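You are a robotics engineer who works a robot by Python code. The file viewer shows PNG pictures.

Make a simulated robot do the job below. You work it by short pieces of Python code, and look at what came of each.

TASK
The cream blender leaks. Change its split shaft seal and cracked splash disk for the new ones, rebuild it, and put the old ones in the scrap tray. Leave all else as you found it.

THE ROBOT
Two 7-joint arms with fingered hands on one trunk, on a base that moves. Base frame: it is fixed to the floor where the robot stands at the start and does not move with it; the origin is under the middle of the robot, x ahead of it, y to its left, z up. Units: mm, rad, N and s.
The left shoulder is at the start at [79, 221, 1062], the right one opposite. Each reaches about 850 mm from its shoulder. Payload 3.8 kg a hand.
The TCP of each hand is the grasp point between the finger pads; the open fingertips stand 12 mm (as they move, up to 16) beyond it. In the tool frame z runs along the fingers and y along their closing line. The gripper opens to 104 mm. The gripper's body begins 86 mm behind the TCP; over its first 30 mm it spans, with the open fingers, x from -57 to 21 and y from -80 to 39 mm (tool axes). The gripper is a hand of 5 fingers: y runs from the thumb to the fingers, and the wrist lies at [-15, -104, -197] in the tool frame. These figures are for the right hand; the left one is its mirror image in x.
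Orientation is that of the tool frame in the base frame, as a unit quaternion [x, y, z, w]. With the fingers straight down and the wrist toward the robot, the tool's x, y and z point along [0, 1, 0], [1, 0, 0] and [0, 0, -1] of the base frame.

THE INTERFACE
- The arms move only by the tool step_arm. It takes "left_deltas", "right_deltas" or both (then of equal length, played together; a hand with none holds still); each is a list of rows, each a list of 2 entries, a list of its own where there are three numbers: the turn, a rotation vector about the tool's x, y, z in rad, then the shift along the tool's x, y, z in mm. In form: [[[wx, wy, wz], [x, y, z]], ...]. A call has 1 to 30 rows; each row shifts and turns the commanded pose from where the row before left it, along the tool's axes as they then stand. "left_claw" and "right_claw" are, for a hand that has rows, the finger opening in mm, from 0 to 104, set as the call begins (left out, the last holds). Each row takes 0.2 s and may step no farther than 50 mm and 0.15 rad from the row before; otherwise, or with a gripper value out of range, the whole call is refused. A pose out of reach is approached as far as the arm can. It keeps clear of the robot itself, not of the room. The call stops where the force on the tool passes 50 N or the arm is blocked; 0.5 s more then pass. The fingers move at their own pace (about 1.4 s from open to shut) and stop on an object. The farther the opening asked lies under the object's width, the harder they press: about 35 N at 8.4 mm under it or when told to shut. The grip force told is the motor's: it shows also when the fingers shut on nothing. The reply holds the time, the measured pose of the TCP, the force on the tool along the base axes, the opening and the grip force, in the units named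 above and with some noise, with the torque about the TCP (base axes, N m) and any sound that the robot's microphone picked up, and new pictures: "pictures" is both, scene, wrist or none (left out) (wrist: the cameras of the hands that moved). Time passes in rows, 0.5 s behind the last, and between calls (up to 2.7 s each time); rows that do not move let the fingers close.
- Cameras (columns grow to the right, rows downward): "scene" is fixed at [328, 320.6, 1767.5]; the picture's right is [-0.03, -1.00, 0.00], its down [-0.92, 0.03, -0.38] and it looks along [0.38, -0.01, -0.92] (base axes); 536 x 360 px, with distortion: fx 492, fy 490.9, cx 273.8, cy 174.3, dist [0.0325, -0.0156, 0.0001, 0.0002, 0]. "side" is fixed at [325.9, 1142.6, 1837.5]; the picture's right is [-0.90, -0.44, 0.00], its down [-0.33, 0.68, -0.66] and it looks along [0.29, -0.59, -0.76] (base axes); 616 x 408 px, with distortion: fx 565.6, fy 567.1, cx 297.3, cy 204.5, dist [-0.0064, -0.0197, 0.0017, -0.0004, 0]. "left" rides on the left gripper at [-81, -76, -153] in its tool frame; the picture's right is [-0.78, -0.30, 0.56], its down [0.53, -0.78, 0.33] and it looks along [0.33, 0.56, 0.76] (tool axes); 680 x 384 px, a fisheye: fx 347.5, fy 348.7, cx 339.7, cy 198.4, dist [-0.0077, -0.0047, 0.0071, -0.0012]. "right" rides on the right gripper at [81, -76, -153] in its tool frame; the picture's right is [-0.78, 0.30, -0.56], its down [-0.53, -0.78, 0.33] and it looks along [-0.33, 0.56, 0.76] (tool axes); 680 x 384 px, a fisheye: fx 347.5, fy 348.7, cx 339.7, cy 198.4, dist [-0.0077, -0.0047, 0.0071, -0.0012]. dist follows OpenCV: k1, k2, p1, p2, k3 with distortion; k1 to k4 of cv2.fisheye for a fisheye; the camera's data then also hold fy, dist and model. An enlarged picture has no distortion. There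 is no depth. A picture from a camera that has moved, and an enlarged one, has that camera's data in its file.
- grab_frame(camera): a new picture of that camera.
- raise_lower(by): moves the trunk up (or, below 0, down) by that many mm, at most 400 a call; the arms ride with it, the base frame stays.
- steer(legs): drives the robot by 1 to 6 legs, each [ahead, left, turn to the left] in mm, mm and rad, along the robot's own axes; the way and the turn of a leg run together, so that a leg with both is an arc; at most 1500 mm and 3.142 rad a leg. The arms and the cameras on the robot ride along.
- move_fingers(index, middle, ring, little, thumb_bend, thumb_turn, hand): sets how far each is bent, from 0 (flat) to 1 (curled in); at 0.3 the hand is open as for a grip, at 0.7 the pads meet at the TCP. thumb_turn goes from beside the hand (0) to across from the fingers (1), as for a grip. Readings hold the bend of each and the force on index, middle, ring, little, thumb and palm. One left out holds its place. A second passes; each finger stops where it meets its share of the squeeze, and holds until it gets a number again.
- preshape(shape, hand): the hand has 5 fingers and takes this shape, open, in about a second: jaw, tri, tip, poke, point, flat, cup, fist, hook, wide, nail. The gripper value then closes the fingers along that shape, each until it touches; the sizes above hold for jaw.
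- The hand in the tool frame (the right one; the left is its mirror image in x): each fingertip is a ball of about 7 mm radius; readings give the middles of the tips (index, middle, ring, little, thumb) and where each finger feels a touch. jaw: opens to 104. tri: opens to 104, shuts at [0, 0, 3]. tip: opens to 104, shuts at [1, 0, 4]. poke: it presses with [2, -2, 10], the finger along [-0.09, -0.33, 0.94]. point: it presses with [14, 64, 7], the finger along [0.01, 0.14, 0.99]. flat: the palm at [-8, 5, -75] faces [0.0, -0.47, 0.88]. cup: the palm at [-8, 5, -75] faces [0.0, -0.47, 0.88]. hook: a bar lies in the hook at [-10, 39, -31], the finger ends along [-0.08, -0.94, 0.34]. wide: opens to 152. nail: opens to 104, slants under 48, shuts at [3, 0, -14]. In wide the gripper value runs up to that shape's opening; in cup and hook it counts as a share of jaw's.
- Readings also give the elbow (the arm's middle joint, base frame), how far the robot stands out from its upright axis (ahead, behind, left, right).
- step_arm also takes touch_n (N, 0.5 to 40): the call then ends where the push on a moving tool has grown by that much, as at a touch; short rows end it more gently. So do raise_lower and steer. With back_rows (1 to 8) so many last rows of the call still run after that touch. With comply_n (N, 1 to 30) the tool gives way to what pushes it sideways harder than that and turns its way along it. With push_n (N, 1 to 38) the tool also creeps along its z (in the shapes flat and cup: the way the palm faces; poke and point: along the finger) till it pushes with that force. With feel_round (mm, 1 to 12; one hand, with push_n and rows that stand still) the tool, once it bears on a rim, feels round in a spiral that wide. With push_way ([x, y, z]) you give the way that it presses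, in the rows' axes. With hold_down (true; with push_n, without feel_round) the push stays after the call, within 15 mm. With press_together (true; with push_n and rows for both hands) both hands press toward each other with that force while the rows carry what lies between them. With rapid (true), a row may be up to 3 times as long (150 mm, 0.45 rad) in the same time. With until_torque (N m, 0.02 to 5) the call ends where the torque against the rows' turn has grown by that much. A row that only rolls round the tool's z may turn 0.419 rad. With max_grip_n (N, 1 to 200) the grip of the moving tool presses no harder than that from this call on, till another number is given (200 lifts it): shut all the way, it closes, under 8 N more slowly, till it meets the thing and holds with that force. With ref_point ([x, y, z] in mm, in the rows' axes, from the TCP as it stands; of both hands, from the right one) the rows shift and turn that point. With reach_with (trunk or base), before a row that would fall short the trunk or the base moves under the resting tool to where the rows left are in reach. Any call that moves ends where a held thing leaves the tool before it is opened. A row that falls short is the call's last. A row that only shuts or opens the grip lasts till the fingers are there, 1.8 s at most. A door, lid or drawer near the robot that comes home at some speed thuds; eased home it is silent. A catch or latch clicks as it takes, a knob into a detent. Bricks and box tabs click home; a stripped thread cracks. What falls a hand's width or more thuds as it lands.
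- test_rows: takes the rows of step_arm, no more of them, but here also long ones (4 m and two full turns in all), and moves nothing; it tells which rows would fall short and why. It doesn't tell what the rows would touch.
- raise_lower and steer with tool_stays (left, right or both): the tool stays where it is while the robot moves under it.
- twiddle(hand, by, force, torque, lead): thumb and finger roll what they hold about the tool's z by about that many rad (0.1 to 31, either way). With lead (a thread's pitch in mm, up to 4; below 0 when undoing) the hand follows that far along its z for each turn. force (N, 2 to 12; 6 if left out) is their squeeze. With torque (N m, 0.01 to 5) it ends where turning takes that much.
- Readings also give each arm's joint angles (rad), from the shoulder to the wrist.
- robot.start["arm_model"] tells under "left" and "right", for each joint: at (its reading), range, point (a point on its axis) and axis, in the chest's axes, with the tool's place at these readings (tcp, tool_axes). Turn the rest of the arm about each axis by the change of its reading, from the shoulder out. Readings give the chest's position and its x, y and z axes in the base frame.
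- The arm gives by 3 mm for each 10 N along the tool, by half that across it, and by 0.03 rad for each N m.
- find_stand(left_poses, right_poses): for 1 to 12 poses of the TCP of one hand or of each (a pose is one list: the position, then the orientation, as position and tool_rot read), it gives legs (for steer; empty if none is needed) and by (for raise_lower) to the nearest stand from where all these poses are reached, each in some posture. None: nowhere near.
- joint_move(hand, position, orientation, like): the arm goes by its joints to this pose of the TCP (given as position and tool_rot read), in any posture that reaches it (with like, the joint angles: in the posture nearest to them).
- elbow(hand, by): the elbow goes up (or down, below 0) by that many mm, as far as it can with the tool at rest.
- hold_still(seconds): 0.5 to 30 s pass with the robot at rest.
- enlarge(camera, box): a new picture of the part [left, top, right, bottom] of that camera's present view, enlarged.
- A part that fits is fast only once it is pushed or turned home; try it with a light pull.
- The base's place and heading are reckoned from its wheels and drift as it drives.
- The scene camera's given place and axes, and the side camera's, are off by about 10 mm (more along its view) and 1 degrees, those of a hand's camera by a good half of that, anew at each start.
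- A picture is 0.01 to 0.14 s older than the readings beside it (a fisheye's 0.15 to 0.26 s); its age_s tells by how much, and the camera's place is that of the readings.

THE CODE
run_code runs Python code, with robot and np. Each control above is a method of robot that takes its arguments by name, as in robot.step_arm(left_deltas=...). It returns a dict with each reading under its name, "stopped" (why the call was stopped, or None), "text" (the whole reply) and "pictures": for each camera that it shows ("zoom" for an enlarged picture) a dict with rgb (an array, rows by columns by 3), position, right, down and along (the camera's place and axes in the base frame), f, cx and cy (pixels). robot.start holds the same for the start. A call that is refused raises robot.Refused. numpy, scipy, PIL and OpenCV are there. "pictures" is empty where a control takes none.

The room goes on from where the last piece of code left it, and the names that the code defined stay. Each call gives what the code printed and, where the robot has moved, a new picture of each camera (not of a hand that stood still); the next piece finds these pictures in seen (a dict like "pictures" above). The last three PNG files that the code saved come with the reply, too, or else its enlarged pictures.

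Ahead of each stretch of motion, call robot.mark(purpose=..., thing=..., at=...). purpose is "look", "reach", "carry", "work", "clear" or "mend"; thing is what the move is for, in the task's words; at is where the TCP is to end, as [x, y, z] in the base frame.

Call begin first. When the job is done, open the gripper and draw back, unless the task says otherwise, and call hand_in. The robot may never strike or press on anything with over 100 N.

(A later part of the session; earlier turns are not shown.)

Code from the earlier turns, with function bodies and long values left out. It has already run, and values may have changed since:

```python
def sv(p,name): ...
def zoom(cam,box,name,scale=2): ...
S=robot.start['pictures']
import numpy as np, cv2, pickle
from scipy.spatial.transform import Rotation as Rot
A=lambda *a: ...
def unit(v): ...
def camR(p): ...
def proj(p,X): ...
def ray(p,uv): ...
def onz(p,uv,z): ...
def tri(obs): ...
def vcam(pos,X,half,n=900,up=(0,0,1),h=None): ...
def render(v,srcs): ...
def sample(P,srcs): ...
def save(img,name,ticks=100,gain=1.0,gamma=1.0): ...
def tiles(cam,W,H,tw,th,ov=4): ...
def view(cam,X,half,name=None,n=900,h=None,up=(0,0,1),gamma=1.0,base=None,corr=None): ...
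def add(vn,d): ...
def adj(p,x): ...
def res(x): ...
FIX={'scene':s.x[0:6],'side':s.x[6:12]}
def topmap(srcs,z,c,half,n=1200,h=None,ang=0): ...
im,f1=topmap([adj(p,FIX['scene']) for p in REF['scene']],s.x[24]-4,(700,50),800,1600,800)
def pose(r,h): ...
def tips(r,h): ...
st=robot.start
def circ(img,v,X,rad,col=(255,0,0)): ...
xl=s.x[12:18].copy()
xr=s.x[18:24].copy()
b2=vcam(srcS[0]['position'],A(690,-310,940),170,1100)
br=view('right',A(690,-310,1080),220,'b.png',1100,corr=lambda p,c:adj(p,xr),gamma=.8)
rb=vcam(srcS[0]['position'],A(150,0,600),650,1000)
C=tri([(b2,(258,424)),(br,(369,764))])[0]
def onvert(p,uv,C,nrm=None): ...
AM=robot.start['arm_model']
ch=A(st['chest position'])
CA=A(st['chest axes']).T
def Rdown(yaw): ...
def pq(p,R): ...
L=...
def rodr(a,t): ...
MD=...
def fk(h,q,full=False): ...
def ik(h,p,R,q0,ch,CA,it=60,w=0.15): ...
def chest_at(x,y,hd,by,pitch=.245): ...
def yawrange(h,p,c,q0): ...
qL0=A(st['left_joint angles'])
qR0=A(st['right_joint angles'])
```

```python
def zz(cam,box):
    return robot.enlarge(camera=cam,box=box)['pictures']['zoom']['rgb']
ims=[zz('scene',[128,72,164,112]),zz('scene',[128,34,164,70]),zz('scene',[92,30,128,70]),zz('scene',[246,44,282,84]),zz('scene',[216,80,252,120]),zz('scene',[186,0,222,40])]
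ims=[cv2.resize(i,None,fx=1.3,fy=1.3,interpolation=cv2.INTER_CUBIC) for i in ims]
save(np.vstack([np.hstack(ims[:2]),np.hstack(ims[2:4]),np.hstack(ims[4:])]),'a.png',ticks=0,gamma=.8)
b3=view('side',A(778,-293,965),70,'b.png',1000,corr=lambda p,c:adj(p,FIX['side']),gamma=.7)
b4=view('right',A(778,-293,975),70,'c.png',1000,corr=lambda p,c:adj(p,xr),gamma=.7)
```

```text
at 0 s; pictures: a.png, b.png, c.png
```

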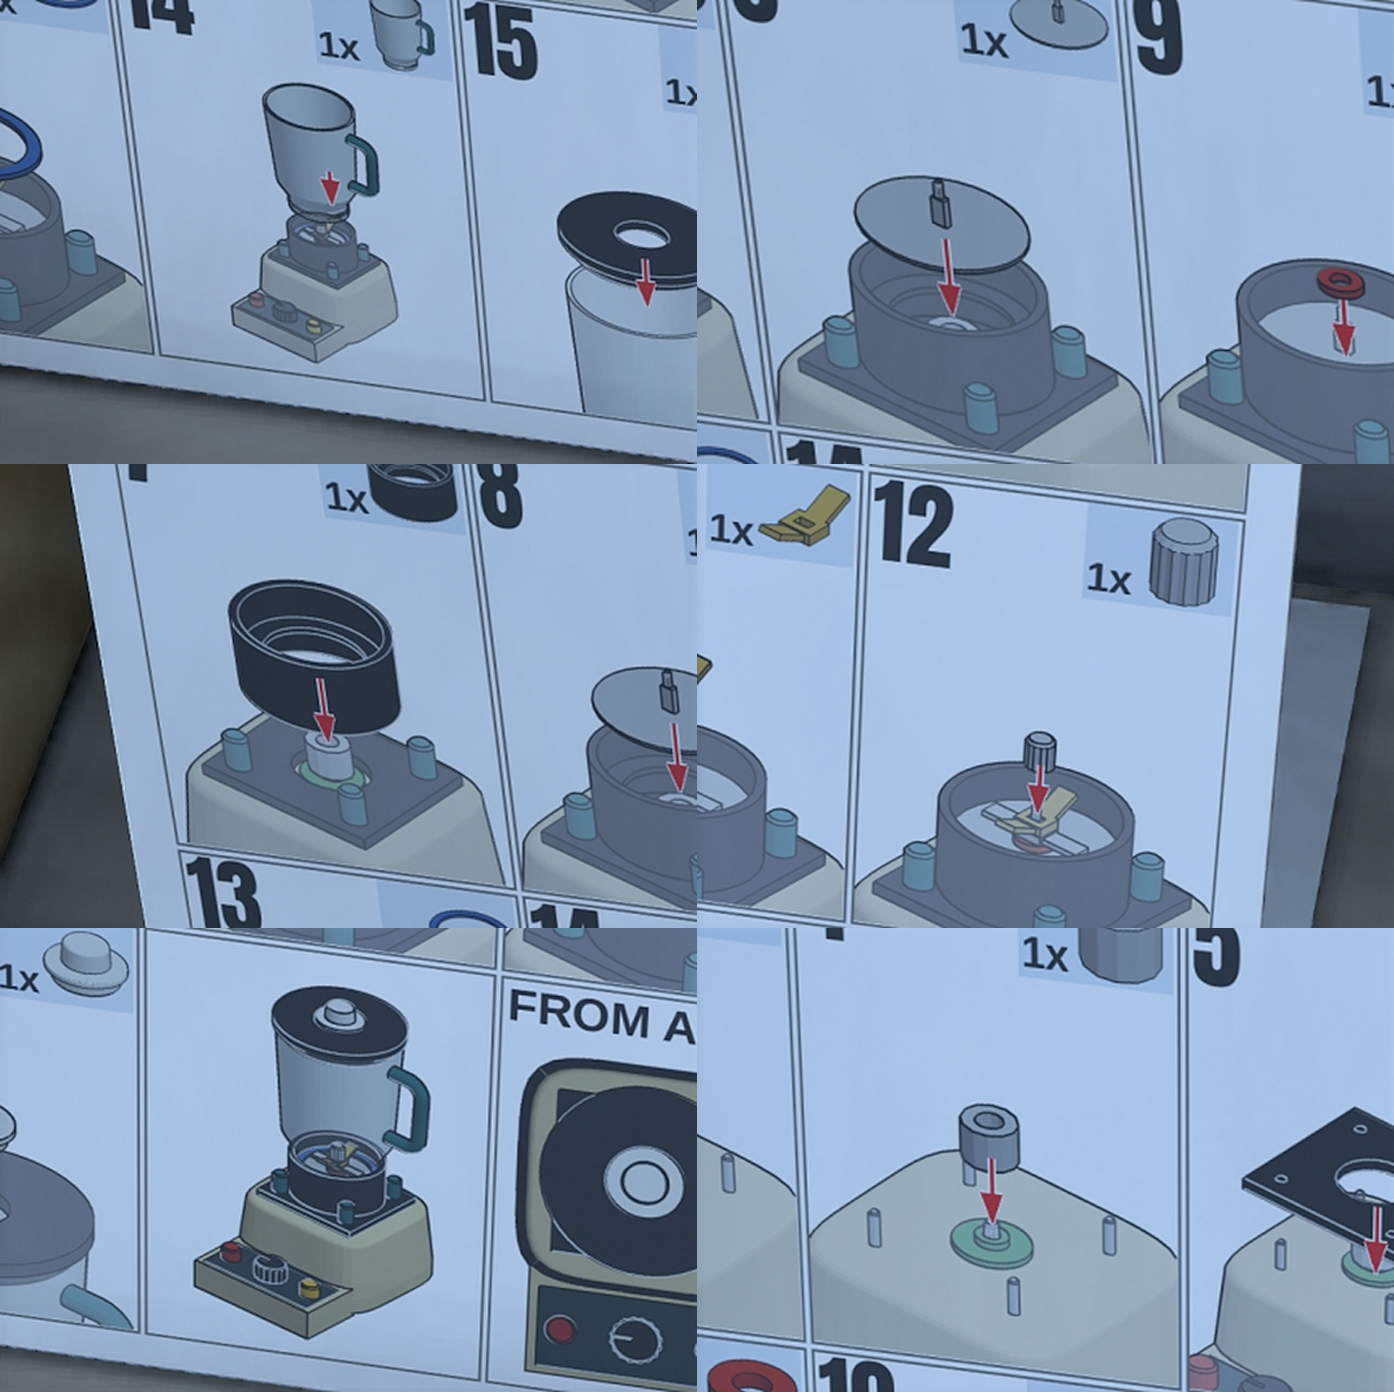

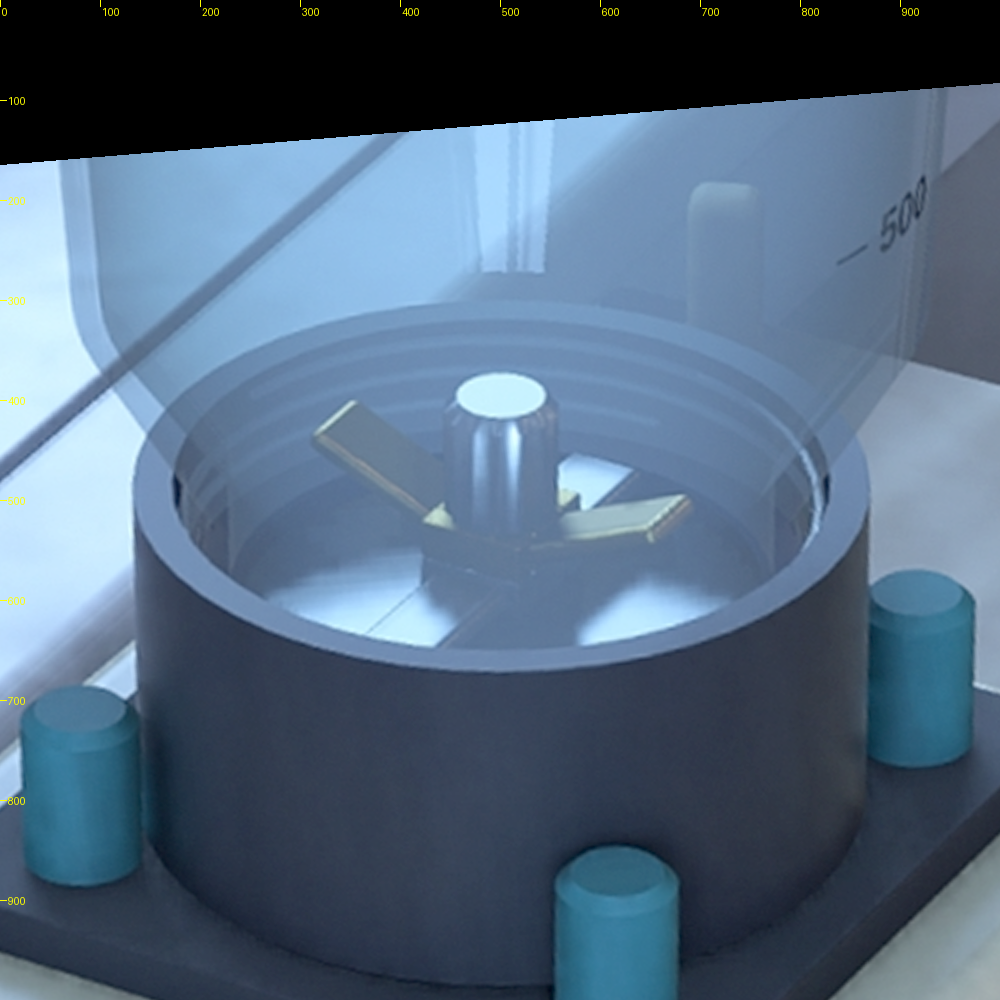

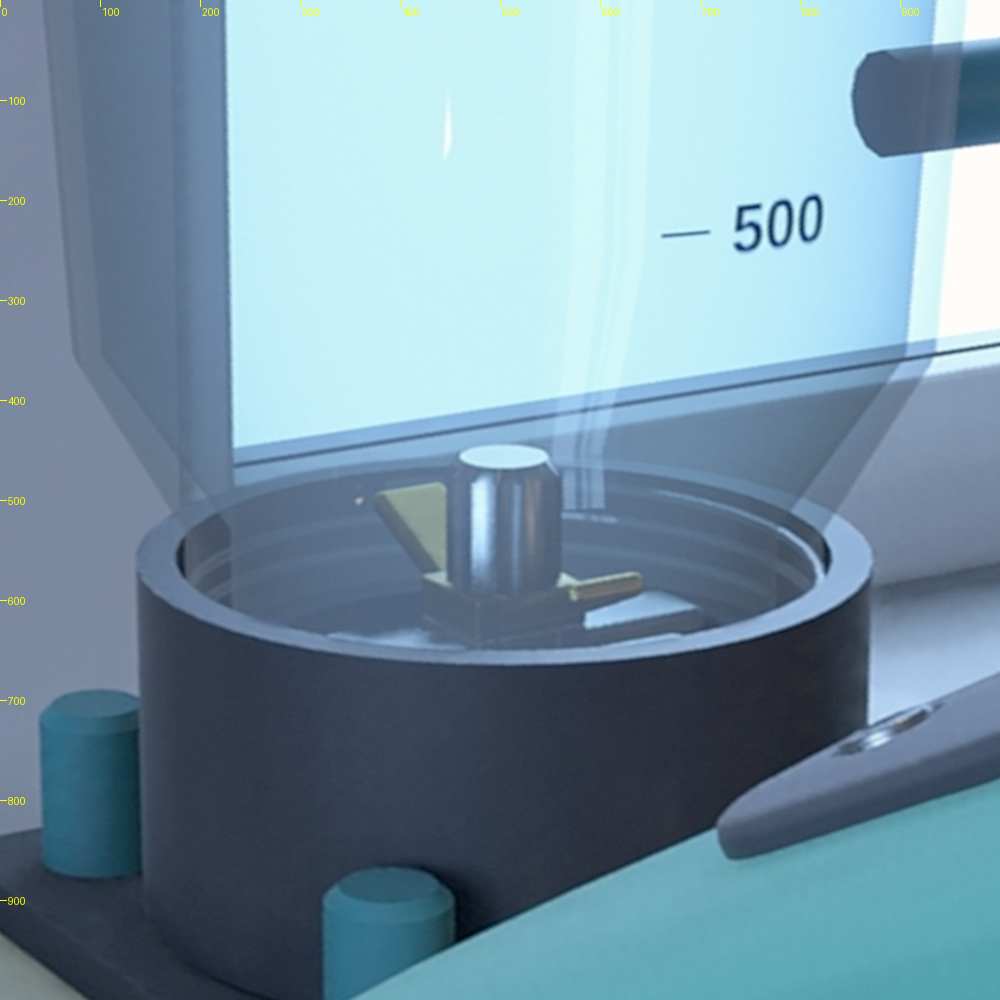

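```python
lib2='''
from scipy.spatial.transform import Slerp
LAST={'r':robot.start}; LOG=[]
def cur(h): return pose(LAST['r'],h)
def rv(R): return Rot.from_matrix(R).as_rotvec()
def Rz(a): return Rot.from_euler('z',a).as_matrix()
def dense(p0,R0,wps,blend=40):
    P=[A(p0)]+[A(w[0]) for w in wps]; Rs=[R0]
    for w in wps: Rs.append(Rs[-1] if w[1] is None else w[1])
    sl=Slerp(np.arange(len(P)),Rot.from_matrix(np.array(Rs)))
    L=[max(np.linalg.norm(P[i+1]-P[i]),1e-6) for i in range(len(P)-1)]
    b=[0]+[min(wps[i-1][2] if len(wps[i-1])>2 else blend,L[i-1]*(.5 if i>1 else .9),L[i]*(.5 if i<len(P)-2 else .9)) for i in range(1,len(P)-1)]+[0]
    out=[]
    for i in range(len(P)-1):
        a=np.r_[P[i],i]; c=np.r_[P[i+1],i+1]
        s0=a+(c-a)*b[i]/L[i]; s1=c-(c-a)*b[i+1]/L[i]
        out+=[s0+(s1-s0)*t for t in np.linspace(0,1,40)]
        if i<len(P)-2 and b[i+1]>0:
            e=np.r_[P[i+2],i+2]; s2=c+(e-c)*b[i+1]/L[i+1]
            out+=[(1-t)**2*s1+2*t*(1-t)*c+t*t*s2 for t in np.linspace(0,1,20)]
    out=np.array(out); out[:,3]=np.clip(out[:,3],0,len(P)-1); return out,sl
def plan(h,wps,v=42,w=.13,n=None,blend=40,start=None,ramp=2.0,v0=None,v1=None):
    p0,R0=start or cur(h); D,sl=dense(p0,R0,wps,blend); RR=sl(D[:,3])
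    dl=np.linalg.norm(np.diff(D[:,:3],axis=0),axis=1); s=np.r_[0,np.cumsum(dl)][:-1]; vv=np.full(len(dl),float(v))
    if v0: vv=np.minimum(vv,v0[0]+np.maximum(0,s-v0[1])*.7)
    if v1: vv=np.minimum(vv,v1[0]+np.maximum(0,dl.sum()-s-v1[1])*.7)
    c=np.maximum(dl/vv,(RR[:-1].inv()*RR[1:]).magnitude()/w)+1e-9
    c=np.r_[0,np.cumsum(c)]; T=c[-1]; ramp=min(ramp,max(T,.5))
    N=n or max(1,int(np.ceil(T+ramp)))
    t=np.linspace(0,N,N*20+1); vel=np.minimum(1,np.minimum(t,N-t)/min(ramp,N/2))+1e-9; u=np.r_[0,np.cumsum((vel[1:]+vel[:-1])/2)]; u=u[::20]/u[-1]*T
    Q=np.array([np.interp(u,c,D[:,k]) for k in range(4)]).T; Rm=sl(Q[:,3]).as_matrix()
    rows=[[[float(x) for x in rv(Rm[i].T@Rm[i+1])],[float(x) for x in Rm[i].T@(Q[i+1,:3]-Q[i,:3])]] for i in range(N)]
    return rows
def rec(r,quiet=False,hands=('left',)):
    LAST['r']=r; LOG.append({k:v for k,v in r.items() if k!='pictures'})
    if not quiet: rep(r,hands)
    return r
KNOWN=('time_s','left_','right_','trunk travel','robot x','stands out','chest ')
def rep(r,hands=('left',)):
    ex=[l for l in r['text'].split(chr(10)) if not l.startswith(KNOWN)]
    for h in hands:
        p,R=pose(r,h); yaw=np.degrees(np.arctan2(R[1,1],R[0,1])); 
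        print(h[0].upper(),'t%.0f'%r['time_s'],'p',p,'yaw %.1f'%yaw,'z',np.round(R[:,2],3).tolist(),'F',r[h+'_wrist_force'],'T',r[h+'_torque'],'w',r[h+'_gripper_width'],'g',r[h+'_gripper_force'],'ff',r[h+'_finger forces'])
    if r['stopped'] or ex: print('   stopped:',r['stopped'],ex)
def go(h,wps,claw=None,quiet=False,v=42,w=.13,blend=40,start=None,ramp=2.0,v0=None,v1=None,n=None,**kw):
    rows=plan(h,wps,v,w,n=n,blend=blend,start=start,ramp=ramp,v0=v0,v1=v1)
    if len(rows)>30 and len(rows)<=33 and max(np.linalg.norm(r[1]) for r in rows)*len(rows)/29<49 and max(np.linalg.norm(r[0]) for r in rows)*len(rows)/29<.148:
        rows=plan(h,wps,v,w,n=30,blend=blend,start=start,ramp=ramp,v0=v0,v1=v1)
    for i in range(0,len(rows),30):
        a={h+'_deltas':rows[i:i+30]}
        if claw is not None and i==0: a[h+'_claw']=claw
        r=rec(robot.step_arm(**a,**kw),quiet,(h,))
        if r['stopped']: break
    return r
def test(h,wps,**kw):
    rows=plan(h,wps,**kw); print(len(rows),robot.test_rows(**{h+'_deltas':rows[:30]})['text'])
def mark(purpose,thing,at): robot.mark(purpose=purpose,thing=thing,at=[round(float(x),1) for x in at])
Z0=[[0,0,0],[0,0,0]]
def Rside(yaw,pitch,h='left'):
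    z=A(np.cos(yaw)*np.cos(pitch),np.sin(yaw)*np.cos(pitch),-np.sin(pitch))
    y=A(-np.sin(yaw),np.cos(yaw),0)*(1 if h=='left' else -1)
    return np.array([np.cross(y,z),y,z]).T
'''
open('lib2.py','w').write(lib2); exec(lib2)
rad=np.radians
c=chest_at(255,-65,-.26,180)
for nm,p,R in [('pre',(693,-146,1085),Rside(rad(-60),rad(8))),('grasp',(778,-293,1060),Rside(rad(-60),rad(8))),('lift',(778,-293,1120),Rside(rad(-60),rad(8))),
   ('put',(560,-440,923),Rside(rad(-100),rad(8))),('put',(560,-440,923),Rside(rad(-80),rad(8))),('put',(560,-440,923),Rside(rad(-60),rad(8)))]:
    q,e,mg,pts_=ik('left',p,R,qL0,*c); print(nm,q,round(e,1),round(mg,2),'elbow',pts_[3],'wrist',pts_[5])
for nm,p,R in [('wait',(560,-720,1150),Rdown(rad(10))),('obs',(731,-463,977),Rdown(rad(45)))]:
    q,e,mg,pts_=ik('right',p,R,qR0,*c); print(nm,q,round(e,1),round(mg,2),'elbow',pts_[3],'wrist',pts_[5])
toR=lambda p: Rz(.26)@(A(p)-A(255,-65,180))
print(toR((693,-146,1085)),toR((560,-720,1150)))
test('left',[(toR((693,-146,1085)),Rz(.26)@Rside(rad(-60),rad(8)))])
test('right',[(toR((560,-720,1150)),Rz(.26)@Rdown(rad(10)))])
```

```text
pre [-0.28  0.09 -0.55  2.51 -0.71 -0.64  1.93] 25.1 0.0 elbow [271.53 171.96 975.62] wrist [ 505.06  -30.85 1088.43]
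grasp [ 0.33 -0.05 -0.73  1.94 -0.86 -0.82  2.26] 0.0 0.35 elbow [422.96  84.05 953.6 ] wrist [ 588.93 -174.21 1072.55]
lift [ 0.48 -0.02 -0.78  2.03 -0.73 -1.01  2.18] 0.0 0.38 elbow [465.38  79.4  962.81] wrist [ 588.93 -174.21 1132.55]
put [ 0.09 -0.17 -0.84  1.57 -0.17 -0.13  1.43] 0.0 0.23 elbow [344.73  66.38 957.95] wrist [ 491.48 -227.49  935.54]
put [ 0.   -0.26 -0.95  1.48  1.43  0.46 -0.26] 0.0 0.14 elbow [313.97  45.01 970.02] wrist [ 422.91 -263.77  935.64]
put [ 0.38 -0.31 -1.39  1.21  1.76  1.26 -0.09] 0.0 0.09 elbow [397.55   4.4  975.74] wrist [ 370.9  -321.29  935.63]
wait [ 1.92  1.63 -1.35  1.4  -1.24  1.38 -3.  ] 267.0 0.0 elbow [ 207.88 -584.79 1249.08] wrist [ 466.91 -760.45 1351.64]
obs [ 1.06  0.99 -0.73  1.57 -1.56  1.23 -3.  ] 286.1 0.0 elbow [ 353.04 -561.44 1136.68] wrist [ 679.46 -550.22 1179.09]
[444.1   34.32 905.  ] [ 463.14 -554.58  970.  ]
15 left hand would fall short: row 5, 6, 7, 8, 9, 10, 11, 12, 13, 14, 15 (row 5: joint 4 at its end (1 is at the shoulder); short by 8.0 mm and 0.035 rad; the last pose is in reach with the trunk moved by 50.0 mm; with reach_with the robot looks for a place from which the rows are in reach)
left fingertips at the last pose, as now bent (base frame): [[488.0, 72.0, 911.0], [488.0, 74.0, 894.0], [484.0, 79.0, 878.0], [467.0, 92.0, 865.0], [404.0, -9.0, 905.0]]
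16 right hand would fall short: row 11, 12, 13, 14, 15, 16 (row 11: joint 7 at its end (1 is at the shoulder); short by 21.0 mm and 0.017 rad; another posture of the arm reaches the last pose; with reach_with the robot looks for a place from which the rows are in reach)
right fingertips at the last pose, as now bent (base frame): [[514.0, -525.0, 968.0], [522.0, -540.0, 967.0], [530.0, -555.0, 971.0], [534.0, -570.0, 990.0], [411.0, -579.0, 969.0]]
at 0 s; pictures: scene, side
```

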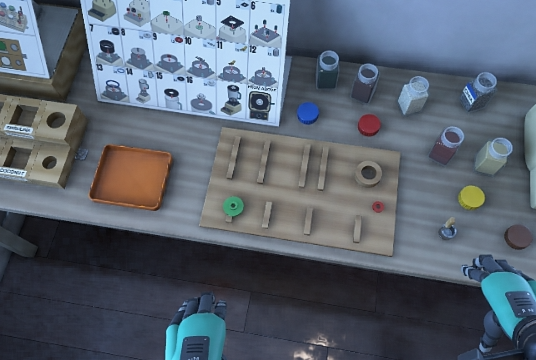

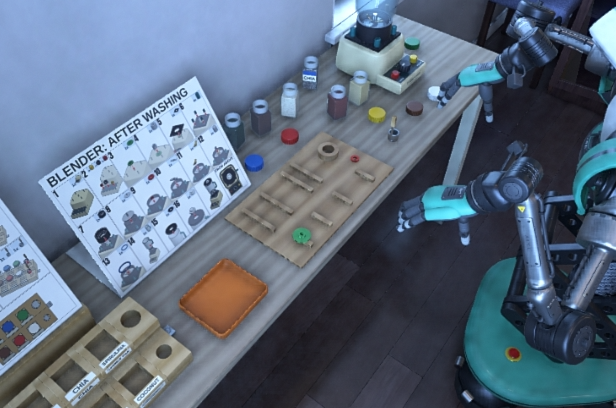

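```python
rng=np.random.default_rng(0)
def allik(h,p,R,c,n=30):
    lo,hi=MD[h]['rg'].T; out=[]
    for i in range(n):
        q0=rng.uniform(lo,hi); q0[:4]=A(.8,.5,-.3 if h=='right' else .3,1.6)+rng.normal(0,.5,4)
        q,e,mg,pts_=ik(h,p,R,np.clip(q0,lo,hi),*c,it=70)
        if e<2 and not any(np.abs(q-o[0]).max()<.5 for o in out): out.append((q,mg,pts_))
    return sorted(out,key=lambda o:-o[1])
c=chest_at(255,-65,-.26,180)
for nm,p,R in [('pre',(660,-250,1085),Rside(rad(-15),rad(8),'right')),('grasp',(778,-293,1075),Rside(rad(-22),rad(8),'right')),('lift',(778,-293,1135),Rside(rad(-22),rad(8),'right')),
   ('put',(590,-470,938),Rside(rad(15),rad(8),'right')),('back',(500,-495,950),Rside(rad(15),rad(8),'right')),('obs',(731,-463,977),Rdown(rad(45)))]:
    for q,mg,pts_ in allik('right',p,R,c)[:3]: print(nm,q,round(mg,2),'elbow',pts_[3],'wrist',pts_[5])
```

```text
pre [ 0.01 -0.07 -0.9   2.21  1.49  1.48 -0.63] 0.3 elbow [ 236.5  -242.54  956.01] wrist [ 496.39  -97.95 1097.54]
pre [ 0.03 -0.05 -0.91  2.21 -1.63 -1.51  2.5 ] 0.3 elbow [ 242.3  -250.59  953.84] wrist [ 496.31  -98.02 1097.63]
pre [ 2.46 -0.32 -2.33  2.21  1.37 -1.91 -1.79] 0.09 elbow [ 523.61 -250.56 1388.22] wrist [ 496.4   -97.95 1097.61]
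grasp [ 0.44 -0.13 -0.72  1.81  1.73  1.57 -0.56] 0.27 elbow [ 363.03 -262.8   964.24] wrist [ 634.14 -122.14 1087.53]
grasp [ 0.43 -0.14 -0.71  1.81 -1.42 -1.56  2.58] 0.26 elbow [ 361.71 -260.25  964.16] wrist [ 634.06 -122.21 1087.63]
grasp [ 2.25 -0.13 -2.42  1.81 -2.05  1.89  1.  ] 0.12 elbow [ 549.17 -312.08 1342.9 ] wrist [ 634.05 -122.2  1087.53]
lift [ 0.53 -0.17 -0.72  1.89  1.75  1.62 -0.72] 0.23 elbow [ 389.67 -259.42  974.72] wrist [ 634.15 -122.14 1147.54]
lift [ 0.53 -0.17 -0.72  1.89 -1.39 -1.62  2.42] 0.23 elbow [ 389.24 -258.68  974.65] wrist [ 634.05 -122.21 1147.62]
lift [ 2.43 -0.1  -2.37  1.89 -1.97  1.86  0.93] 0.15 elbow [ 525.79 -315.07 1391.56] wrist [ 634.06 -122.19 1147.52]
put [ 0.46  1.49 -1.37  2.22 -1.12 -1.27 -2.48] 0.29 elbow [ 216.19 -582.23 1191.15] wrist [ 372.29 -420.15  950.65]
put [ 0.73  1.49 -1.65  2.22  2.03  1.29  0.67] 0.29 elbow [ 221.81 -583.75 1193.62] wrist [ 372.25 -420.2   950.52]
put [-0.16  1.45 -0.73  2.22 -1.15 -1.21 -2.51] 0.29 elbow [ 199.14 -576.63 1183.05] wrist [ 372.29 -420.15  950.65]
back [ 0.24  1.7  -1.41  2.28  1.84  1.43  0.89] 0.24 elbow [ 203.1  -583.59 1250.75] wrist [ 282.25 -445.21  962.52]
back [ 0.14  1.71 -1.32  2.28 -1.29 -1.45 -2.25] 0.24 elbow [ 206.93 -584.49 1251.39] wrist [ 282.29 -445.14  962.64]
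back [-0.87  0.15  0.43  2.28  0.    0.23  1.94] 0.24 elbow [  22.33 -288.94 1091.  ] wrist [ 282.24 -445.24  962.59]
obs [ 1.46  1.16 -1.31  1.62  1.84 -0.99 -0.73] 0.89 elbow [ 341.02 -581.45 1198.62] wrist [ 667.73 -547.55 1174.21]
obs [ 0.94  0.97 -0.58  1.62  1.52 -1.27 -0.69] 0.74 elbow [ 343.08 -556.76 1119.46] wrist [ 667.73 -547.56 1174.21]
obs [ 1.06  1.05 -0.77  1.62 -1.52  1.18  2.45] 0.56 elbow [ 340.4  -567.79 1144.28] wrist [ 667.75 -547.44 1174.28]
at 0 s; pictures: none, as the robot has not moved
```

```python
mark('reach','blender jar',(778,-293,1075))
r=rec(robot.raise_lower(by=180),hands=('left','right'))
for k in ['chest position','chest axes','trunk travel left (down, up)','stands out','right_joint angles','left_joint angles','robot x, y, heading']: print(k,r[k])
chR=A(r['chest position']); CAR=A(r['chest axes']).T
def chest_after(x,y,hd): return A(x,y,0)+Rz(hd)@chR, Rz(hd)@CAR
for stand in [(255,-65,-.26),(275,-60,-.24),(290,-60,-.24)]:
    c=chest_after(*stand); print(stand)
    for nm,p in dict(bl=(778,-293,915),blhi=(778,-293,1030),tray=(735,600,840),L12=(768,381,825),disk=(663,414,825),seal=(654,119,815)).items():
        print('  L',nm.ljust(5),yawrange('left',p,c,qL0))
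    for nm,p,R in [('pre',(660,-255,1085),Rside(rad(-15),rad(8),'right')),('grasp',(778,-293,1075),Rside(rad(-17),rad(8),'right')),('put',(590,-470,938),Rside(rad(15),rad(8),'right'))]:
        q,e,mg,pts_=ik('right',p,R,[0.3,0.3,-0.9,2.1,1.7,1.4,-0.3],*c); print('  R',nm,q,round(e,1),round(mg,2),pts_[3])
```

```text
L t3 p [ 386.5  420.1 1186.3] yaw -0.0 z [-0.004, -0.001, -1.0] F [-0.3, -0.3, 0.8] T [-0.01, -0.03, 0.0] w 103.5 g 0.0 ff [0.0, 0.0, 0.1, 0.1, 0.0, 0.0]
R t3 p [ 430.2   22.7 1163.9] yaw -0.0 z [-0.001, -0.001, -1.0] F [0.1, 0.4, 0.2] T [0.01, 0.0, -0.03] w 103.5 g 0.1 ff [0.0, 0.1, 0.0, 0.0, 0.1, 0.1]
chest position [-17.9, -0.5, 1260.4]
chest axes [[0.999, 0.0, -0.0436], [0.0, 1.0, -0.0001], [0.0436, 0.0001, 0.999]]
trunk travel left (down, up) [-330.0, 126.0]
stands out [507.0, 316.0, 546.0, 371.0]
right_joint angles [1.787, 0.433, -1.428, 1.969, -1.986, 1.676, -1.658]
left_joint angles [0.298, 1.0, 0.522, 2.107, 1.14, -1.885, 0.211]
robot x, y, heading [1.2, 0.1, 0.004]
(255, -65, -0.26)
  L bl    ...#########+........
  L blhi  ..+##########........
  L tray  ..........#########..
  L L12   ....#################
  L disk  #####################
  L seal  #################++..
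  R pre [-0.02 -0.06 -0.8   2.07  1.65  1.47 -0.6 ] 0.0 0.34 [ 229.94 -246.93  968.08]
  R grasp [ 0.35 -0.08 -0.68  1.67  1.88  1.47 -0.49] 0.0 0.32 [ 336.57 -272.51  990.26]
  R put [-0.31  1.23 -0.58  2.07  2.01  0.98  0.52] 0.0 0.45 [ 134.61 -541.28 1143.81]
(275, -60, -0.24)
  L bl    ...#########+........
  L blhi  ..##########+........
  L tray  .........##########+.
  L L12   ..+##################
  L disk  #####################
  L seal  #################++..
  R pre [-0.11 -0.04 -0.79  2.15  1.6   1.45 -0.6 ] 0.0 0.36 [ 227.66 -242.81  968.28]
  R grasp [ 0.27 -0.06 -0.65  1.78  1.84  1.45 -0.52] 0.0 0.34 [ 337.22 -266.96  981.13]
  R put [-0.3   1.36 -0.69  2.1   2.    1.1   0.63] 0.0 0.42 [ 170.99 -552.35 1175.3 ]
(290, -60, -0.24)
  L bl    ..+#########+........
  L blhi  ..###########+.......
  L tray  .........###########.
  L L12   ++###################
  L disk  #####################
  L seal  ################+++..
  R pre [-0.17 -0.03 -0.8   2.19  1.57  1.45 -0.59] 0.0 0.32 [ 226.38 -241.72  969.76]
  R grasp [ 0.22 -0.05 -0.65  1.83  1.82  1.45 -0.54] 0.0 0.35 [ 338.16 -265.44  976.85]
  R put [-0.29  1.41 -0.76  2.12  1.99  1.16  0.67] 0.0 0.4 [ 189.02 -556.67 1187.79]
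at 3 s; pictures: scene, right, left, side
```

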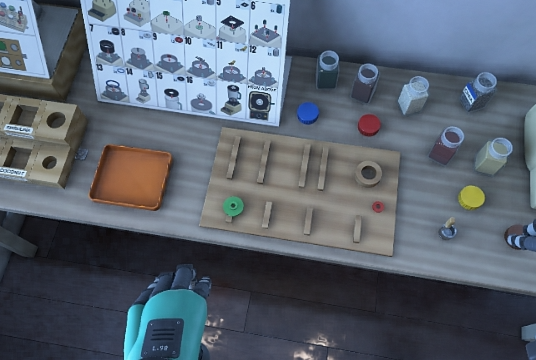

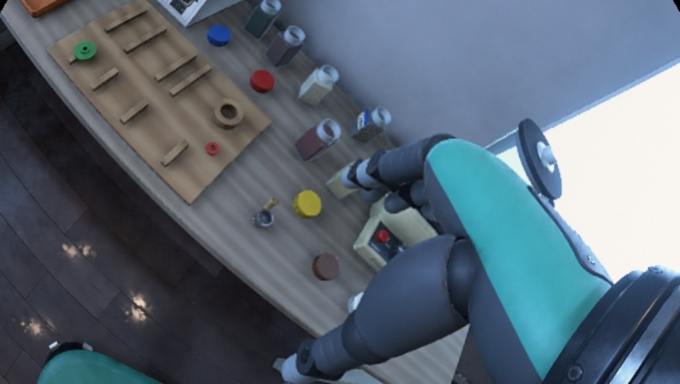

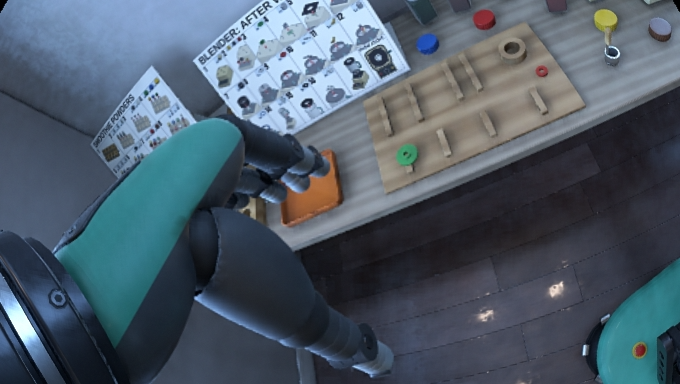

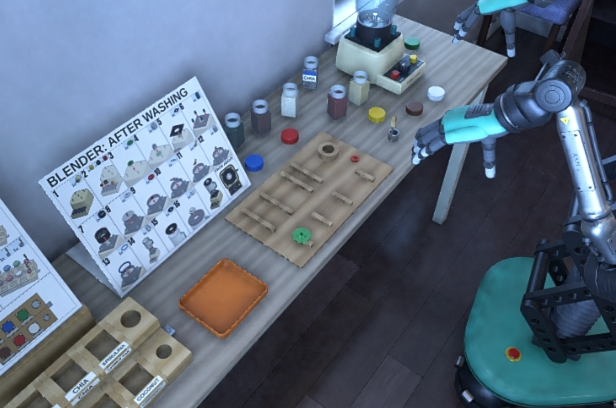

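```python
SH={}
def shot(cam,name,tw=176,th=132,region=None):
    r=robot.grab_frame(camera=cam); b=r['pictures'][cam]
    T=[]
    x0,y0,x1,y1=region or (0,0,680,384)
    nx=int(np.ceil((x1-x0-6)/(tw-6))); ny=int(np.ceil((y1-y0-6)/(th-6)))
    for y in np.linspace(y0,max(y0,y1-th),ny):
        for x in np.linspace(x0,max(x0,x1-tw),nx):
            T.append(robot.enlarge(camera=cam,box=[int(x),int(y),int(x)+tw,int(y)+th])['pictures']['zoom'])
    SH[name]=dict(cam=cam,base=b,tiles=T,r={k:v for k,v in LAST['r'].items() if k!='pictures'})
    return SH[name]
r=robot.grab_frame(camera='left'); print(r.keys(), r['text'])
a=shot('left','l1',region=(330,0,680,220)); b=shot('right','r1',region=(30,0,400,300))
print([t['position'] for t in a['tiles']],[round(t['f']) for t in a['tiles']])
v=view('side',A(100,0,600),450,'a.png',900,corr=lambda p,c:adj(p,FIX['side']),gamma=.6)
```

```text
dict_keys(['stopped', 'text', 'taken', 'pictures']) taken
[array([ 311.7,  340.9, 1338.9]), array([ 311.7,  340.9, 1338.9]), array([ 311.7,  340.9, 1338.9]), array([ 311.7,  340.9, 1338.9]), array([ 311.7,  340.9, 1338.9]), array([ 311.7,  340.9, 1338.9])] [1084, 820, 351, 1193, 950, 622]
at 3 s; pictures: a.png
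```

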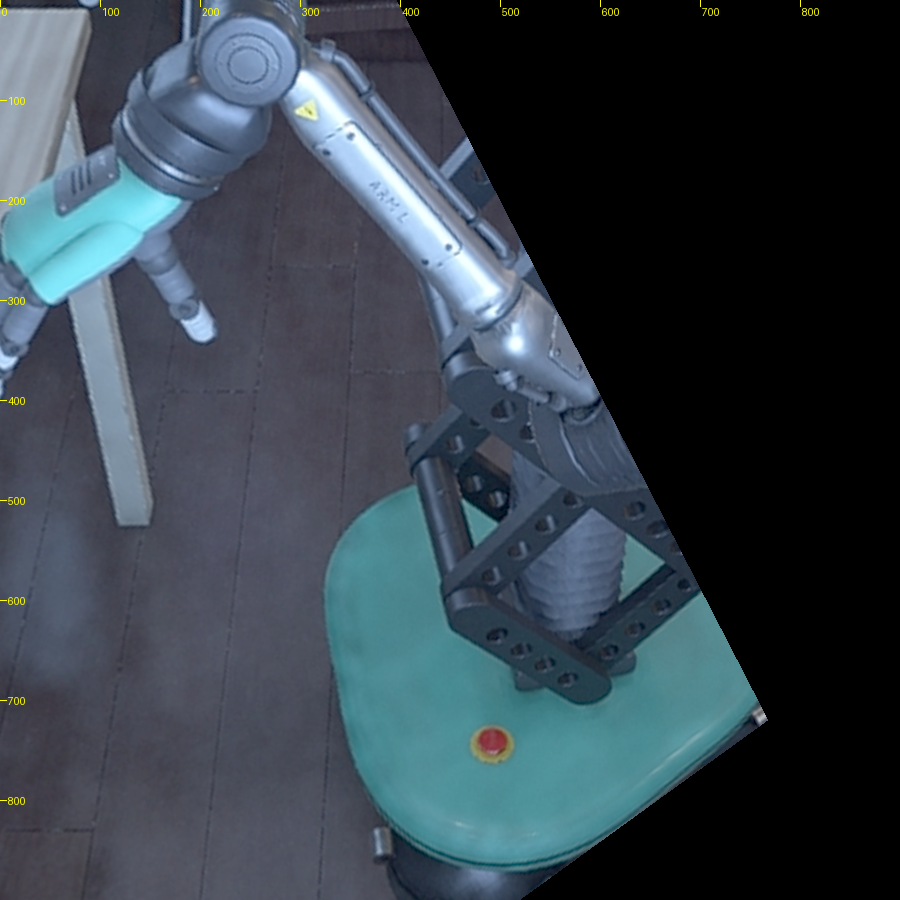

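```python
def onplane(p,uv,X0,n):
    d=ray(p,uv); t=((A(X0)-p['position'])@A(n))/(d@A(n)); return p['position']+d*np.asarray(t)[...,None]
for y in (80,100,120):
    print(y,onplane(v,[(444,603),(443,372),(590,685),(575,500)],(0,y,0),(0,1,0)).tolist(),onplane(v,[(403,437)],(0,-y,0),(0,1,0)))
```

```text
80 [[121.49672577775362, 80.0, 457.25894436990643], [121.59740710474071, 80.0, 788.9801582887392], [-45.1307075165804, 80.0, 266.50193455995714], [-9.842146935660367, 80.0, 588.7066223797119]] [[134.21 -80.   542.34]]
100 [[125.32077941859401, 100.0, 483.43486882011007], [125.41955309191408, 100.0, 808.8708140690828], [-38.14949014282206, 100.0, 296.292216509793], [-3.5295575390020986, 100.0, 612.3919494919862]] [[ 131.1  -100.    521.01]]
120 [[129.1448330594344, 120.0, 509.6107932703137], [129.24169907908745, 120.0, 828.7614698494264], [-31.168272769063776, 120.0, 326.0824984596286], [2.7830318576562263, 120.0, 636.0772766042608]] [[ 127.98 -120.    499.68]]
at 3 s; pictures: none, as the robot has not moved
```

```python
STAND=(300,-60,-.24)
pr=Rz(.24)@(A(660,-255,1085)-A(300,-60,0)); Rr=Rz(.24)@Rside(rad(-15),rad(8),'right')
q,e,mg,pts_=ik('right',pr,Rr,[-0.17,-0.03,-0.8,2.19,1.57,1.45,-0.59],chR,CAR); print(pr,q,e,mg)
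mark('reach','blender jar',(778,-293,1075))
r=rec(robot.joint_move(hand='right',position=[float(x) for x in pr],orientation=[float(x) for x in Rot.from_matrix(Rr).as_quat()],like=[float(x) for x in q]),hands=('right',))
print(r['right_joint angles'],r['right_elbow'],r['chest position'])
r=rec(robot.preshape(shape='wide',hand='right'),hands=('right',)); print(r['right_fingertips'])
```

```text
[ 396.03 -103.84 1085.  ] [-0.2  -0.02 -0.81  2.22  1.55  1.44 -0.59] 8.987733679556355e-14 0.2955655408621882
R t8 p [ 394.9 -104.8 1085.2] yaw -91.1 z [0.99, -0.02, -0.14] F [0.5, 0.0, -0.1] T [-0.01, 0.0, -0.06] w 103.8 g 0.0 ff [0.0, 0.0, 0.0, 0.1, 0.1, 0.0]
[2.283, -0.344, -2.442, 2.229, 1.358, -1.806, -1.745] [249.9, -102.9, 1405.0] [-16.6, -0.3, 1257.4]
R t9 p [ 395.  -104.4 1084.9] yaw -91.0 z [0.99, -0.018, -0.14] F [0.1, -0.3, 0.1] T [-0.01, 0.01, 0.0] w 151.1 g 0.1 ff [0.0, 0.0, 0.0, 0.0, 0.1, 0.0]
[[5.4, 80.4, -12.4], [-10.8, 82.2, -12.3], [-28.1, 81.8, -15.6], [-44.0, 72.8, -32.5], [0.8, -82.3, -14.5]]
at 9 s; pictures: scene, right, side
```

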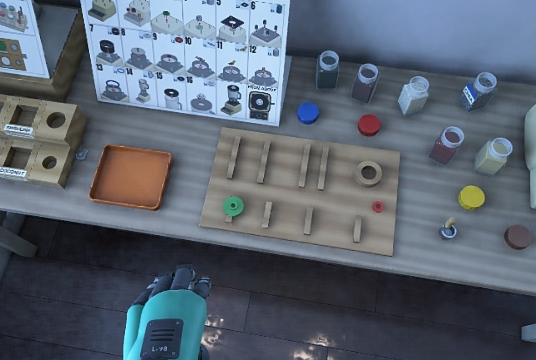

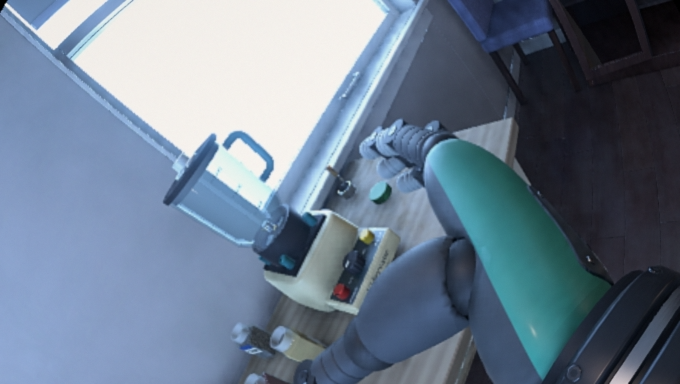

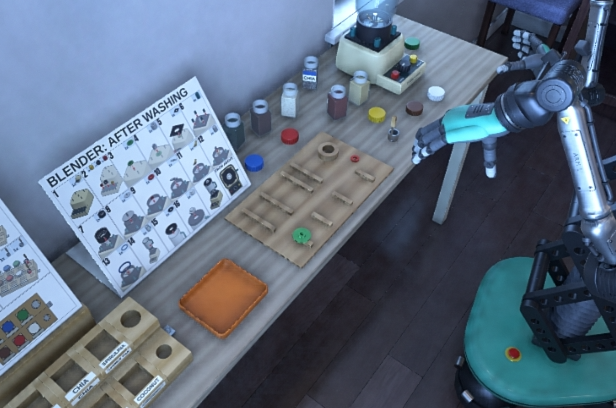

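```python
a=shot('right','r2',region=(150,80,540,330))
# nominal hand-eye and first correction
def he_of(p,r,h):
    P,R=pose(r,h); return R.T@(p['position']-P), camR(p)@R
for h,x in(('left',xl),('right',xr)):
    print(h,he_of(S[h],robot.start,h)[0],he_of(adj(S[h],x),robot.start,h)[0])
def tocam(p,x):  # world correction -> camera-frame correction
    Rc=camR(p); return np.r_[Rc@x[:3],Rc@x[3:]]
HE={'left':tocam(S['left'],xl),'right':tocam(S['right'],xr)}
def corr(p,cam):
    if cam in FIX: return adj(p,FIX[cam])
    Rc=camR(p); x=HE[cam]; return adj(p,np.r_[Rc.T@x[:3],Rc.T@x[3:]])
w1=view('right',A(760,-330,1000),230,'a.png',1100,corr=corr,gamma=.8)
w2=view('right',A(640,-450,820),180,'b.png',1000,corr=corr,gamma=.8)
toR=lambda p: Rz(.24)@(A(p)-A(300,-60,0))
W=[((778,-293,1075),Rside(rad(-17),rad(8),'right')),((778,-293,1135),None),((590,-470,1000),Rside(rad(15),rad(8),'right')),((590,-470,938),None)]
test('right',[(toR(p),None if R is None else Rz(.24)@R) for p,R in W])
```

```text
left [ -81.09  -75.21 -153.1 ] [ -79.34  -79.07 -149.76]
right [  82.1  -75.  -154.4] [  81.64  -71.6  -155.56]
15 every row is in reach
right fingertips at the last pose, as now bent (base frame): [[408.0, -405.0, 945.0], [406.0, -407.0, 928.0], [402.0, -410.0, 912.0], [382.0, -410.0, 898.0], [328.0, -262.0, 941.0]]
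at 9 s; pictures: scene, side, a.png, b.png
```

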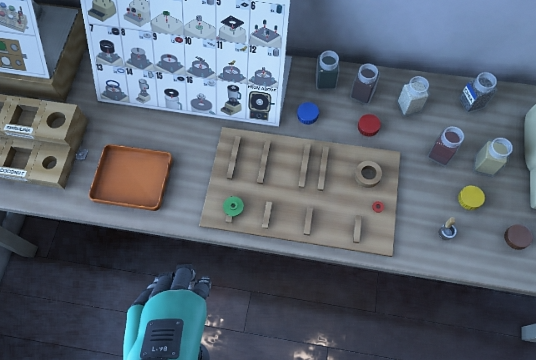

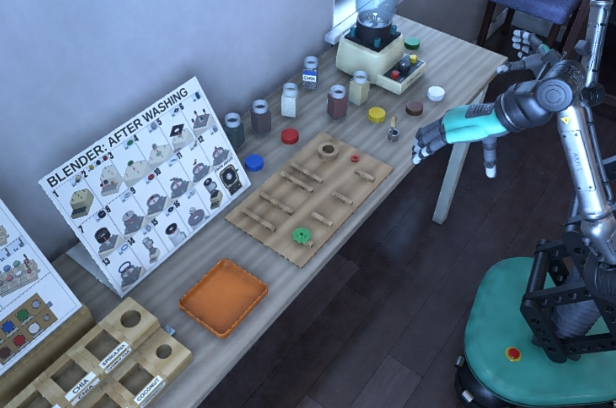

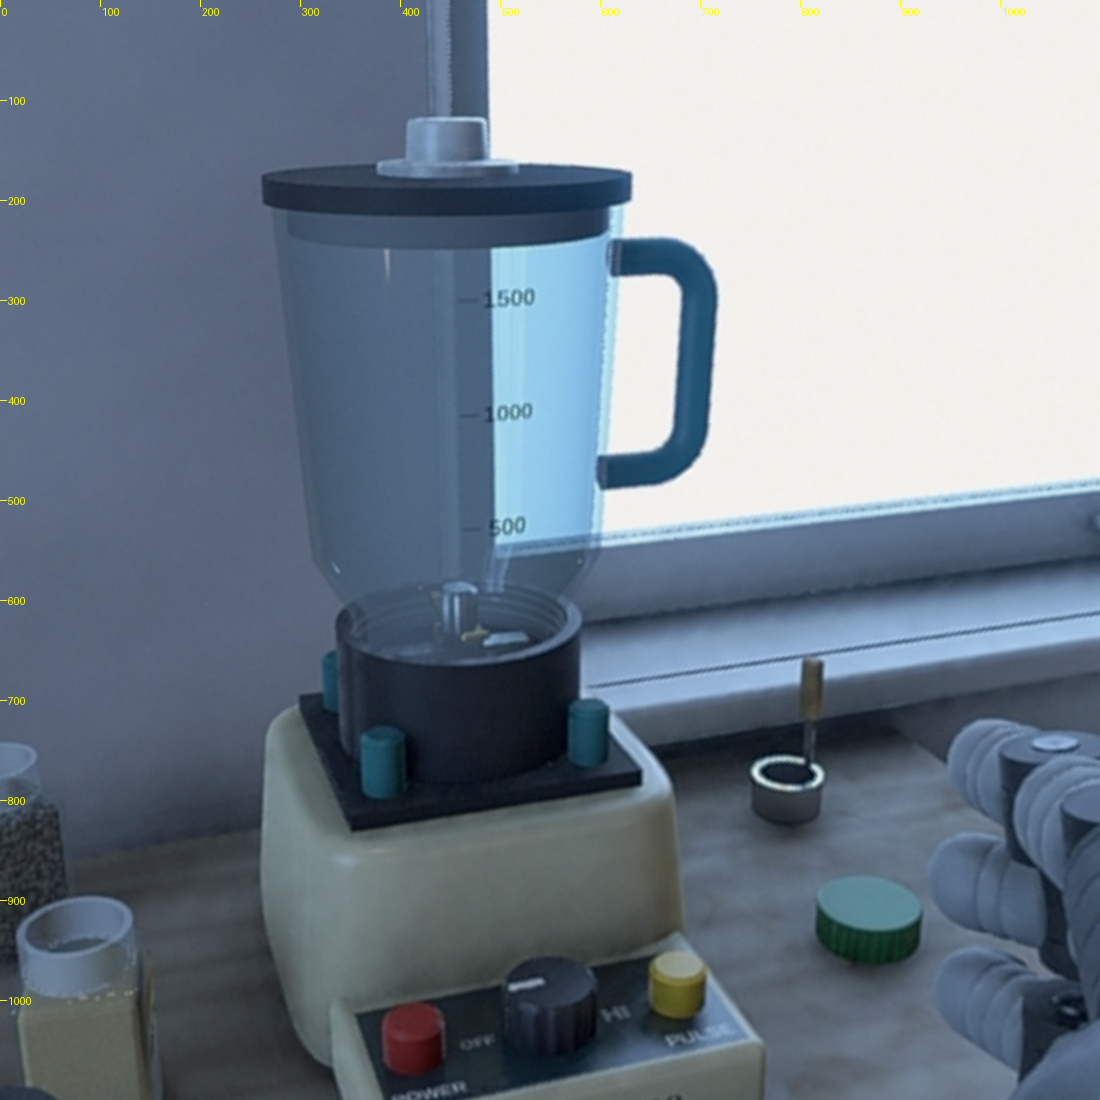

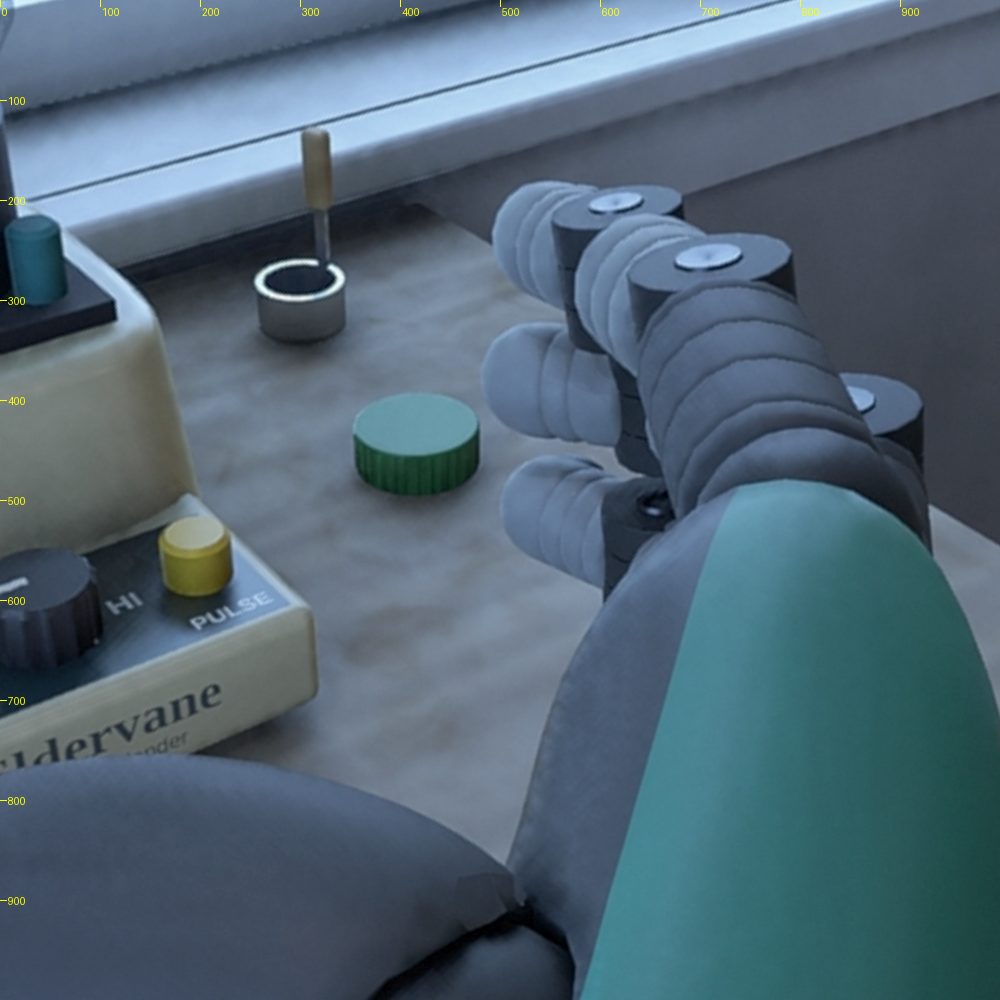

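```python
for k,(a_,b_) in dict(nut=((258,424),(459,586)),postNL=((318,637),(382,733)),postNR=((453,508),(588,705)),plNL=((343,750),(352,815)),plNR=((523,563),(641,770)),green=((643,624),(869,902))).items():
    print(k,*tri([(b2,a_),(w1,b_)]))
print('handle',*tri([(br,(557,550)),(w1,(697,360))]), 'cap',*tri([(br,(363,329)),(w1,(447,119))]))
print('scoop2',onz(w1,(788,808),806.5))
for k,uv in dict(hin_top=(650,274),hin_bot=(640,452),hin=(679,360),hout=(715,360),jl=(290,360),jr=(613,360)).items():
    X,l=onvert(w1,uv,C); print(k,round(X[2],1),round(l,1))
mark('reach','blender jar',(778,-293,1075))
r=rec(robot.steer(legs=[[305,-24,-0.244]]),hands=('left','right')); print(r['robot x, y, heading'],r['chest position'])
```

```text
nut [ 778.45 -295.77  982.48] [2.04 2.04]
postNL [ 745.26 -243.78  941.16] [1.25 1.25]
postNR [ 725.49 -327.11  941.56] [1.42 1.42]
plNL [ 732.43 -224.06  915.76] [1.84 1.84]
plNR [ 706.59 -341.    916.37] [1.65 1.65]
green [ 696.18 -464.04  821.6 ] [2. 2.]
handle [ 765.94 -408.89 1068.65] [2.9 2.9] cap [ 785.09 -299.35 1171.29] [1.49 1.49]
scoop2 [ 812.58 -514.18  806.5 ]
hin_top 1113.9 -80.8
hin_bot 1041.4 -78.1
hin 1079.3 -93.3
hout 1079.2 -108.0
jl 1081.3 62.3
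jr 1079.7 -66.5
L t12 p [ 773.7  253.6 1187.7] yaw -13.8 z [-0.002, -0.001, -1.0] F [-0.6, -0.1, -1.0] T [-0.02, 0.01, 0.02] w 103.5 g 0.1 ff [0.1, 0.1, 0.1, 0.0, 0.1, 0.0]
R t12 p [ 656.2 -259.3 1085.8] yaw -105.1 z [0.957, -0.258, -0.135] F [-0.2, 0.1, -1.2] T [-0.02, 0.0, -0.01] w 152.0 g 0.0 ff [0.1, 0.0, 0.0, 0.0, 0.0, 0.1]
[295.1, -58.5, -0.24] [280.0, -57.9, 1257.7]
at 12 s; pictures: scene, right, left, side
```

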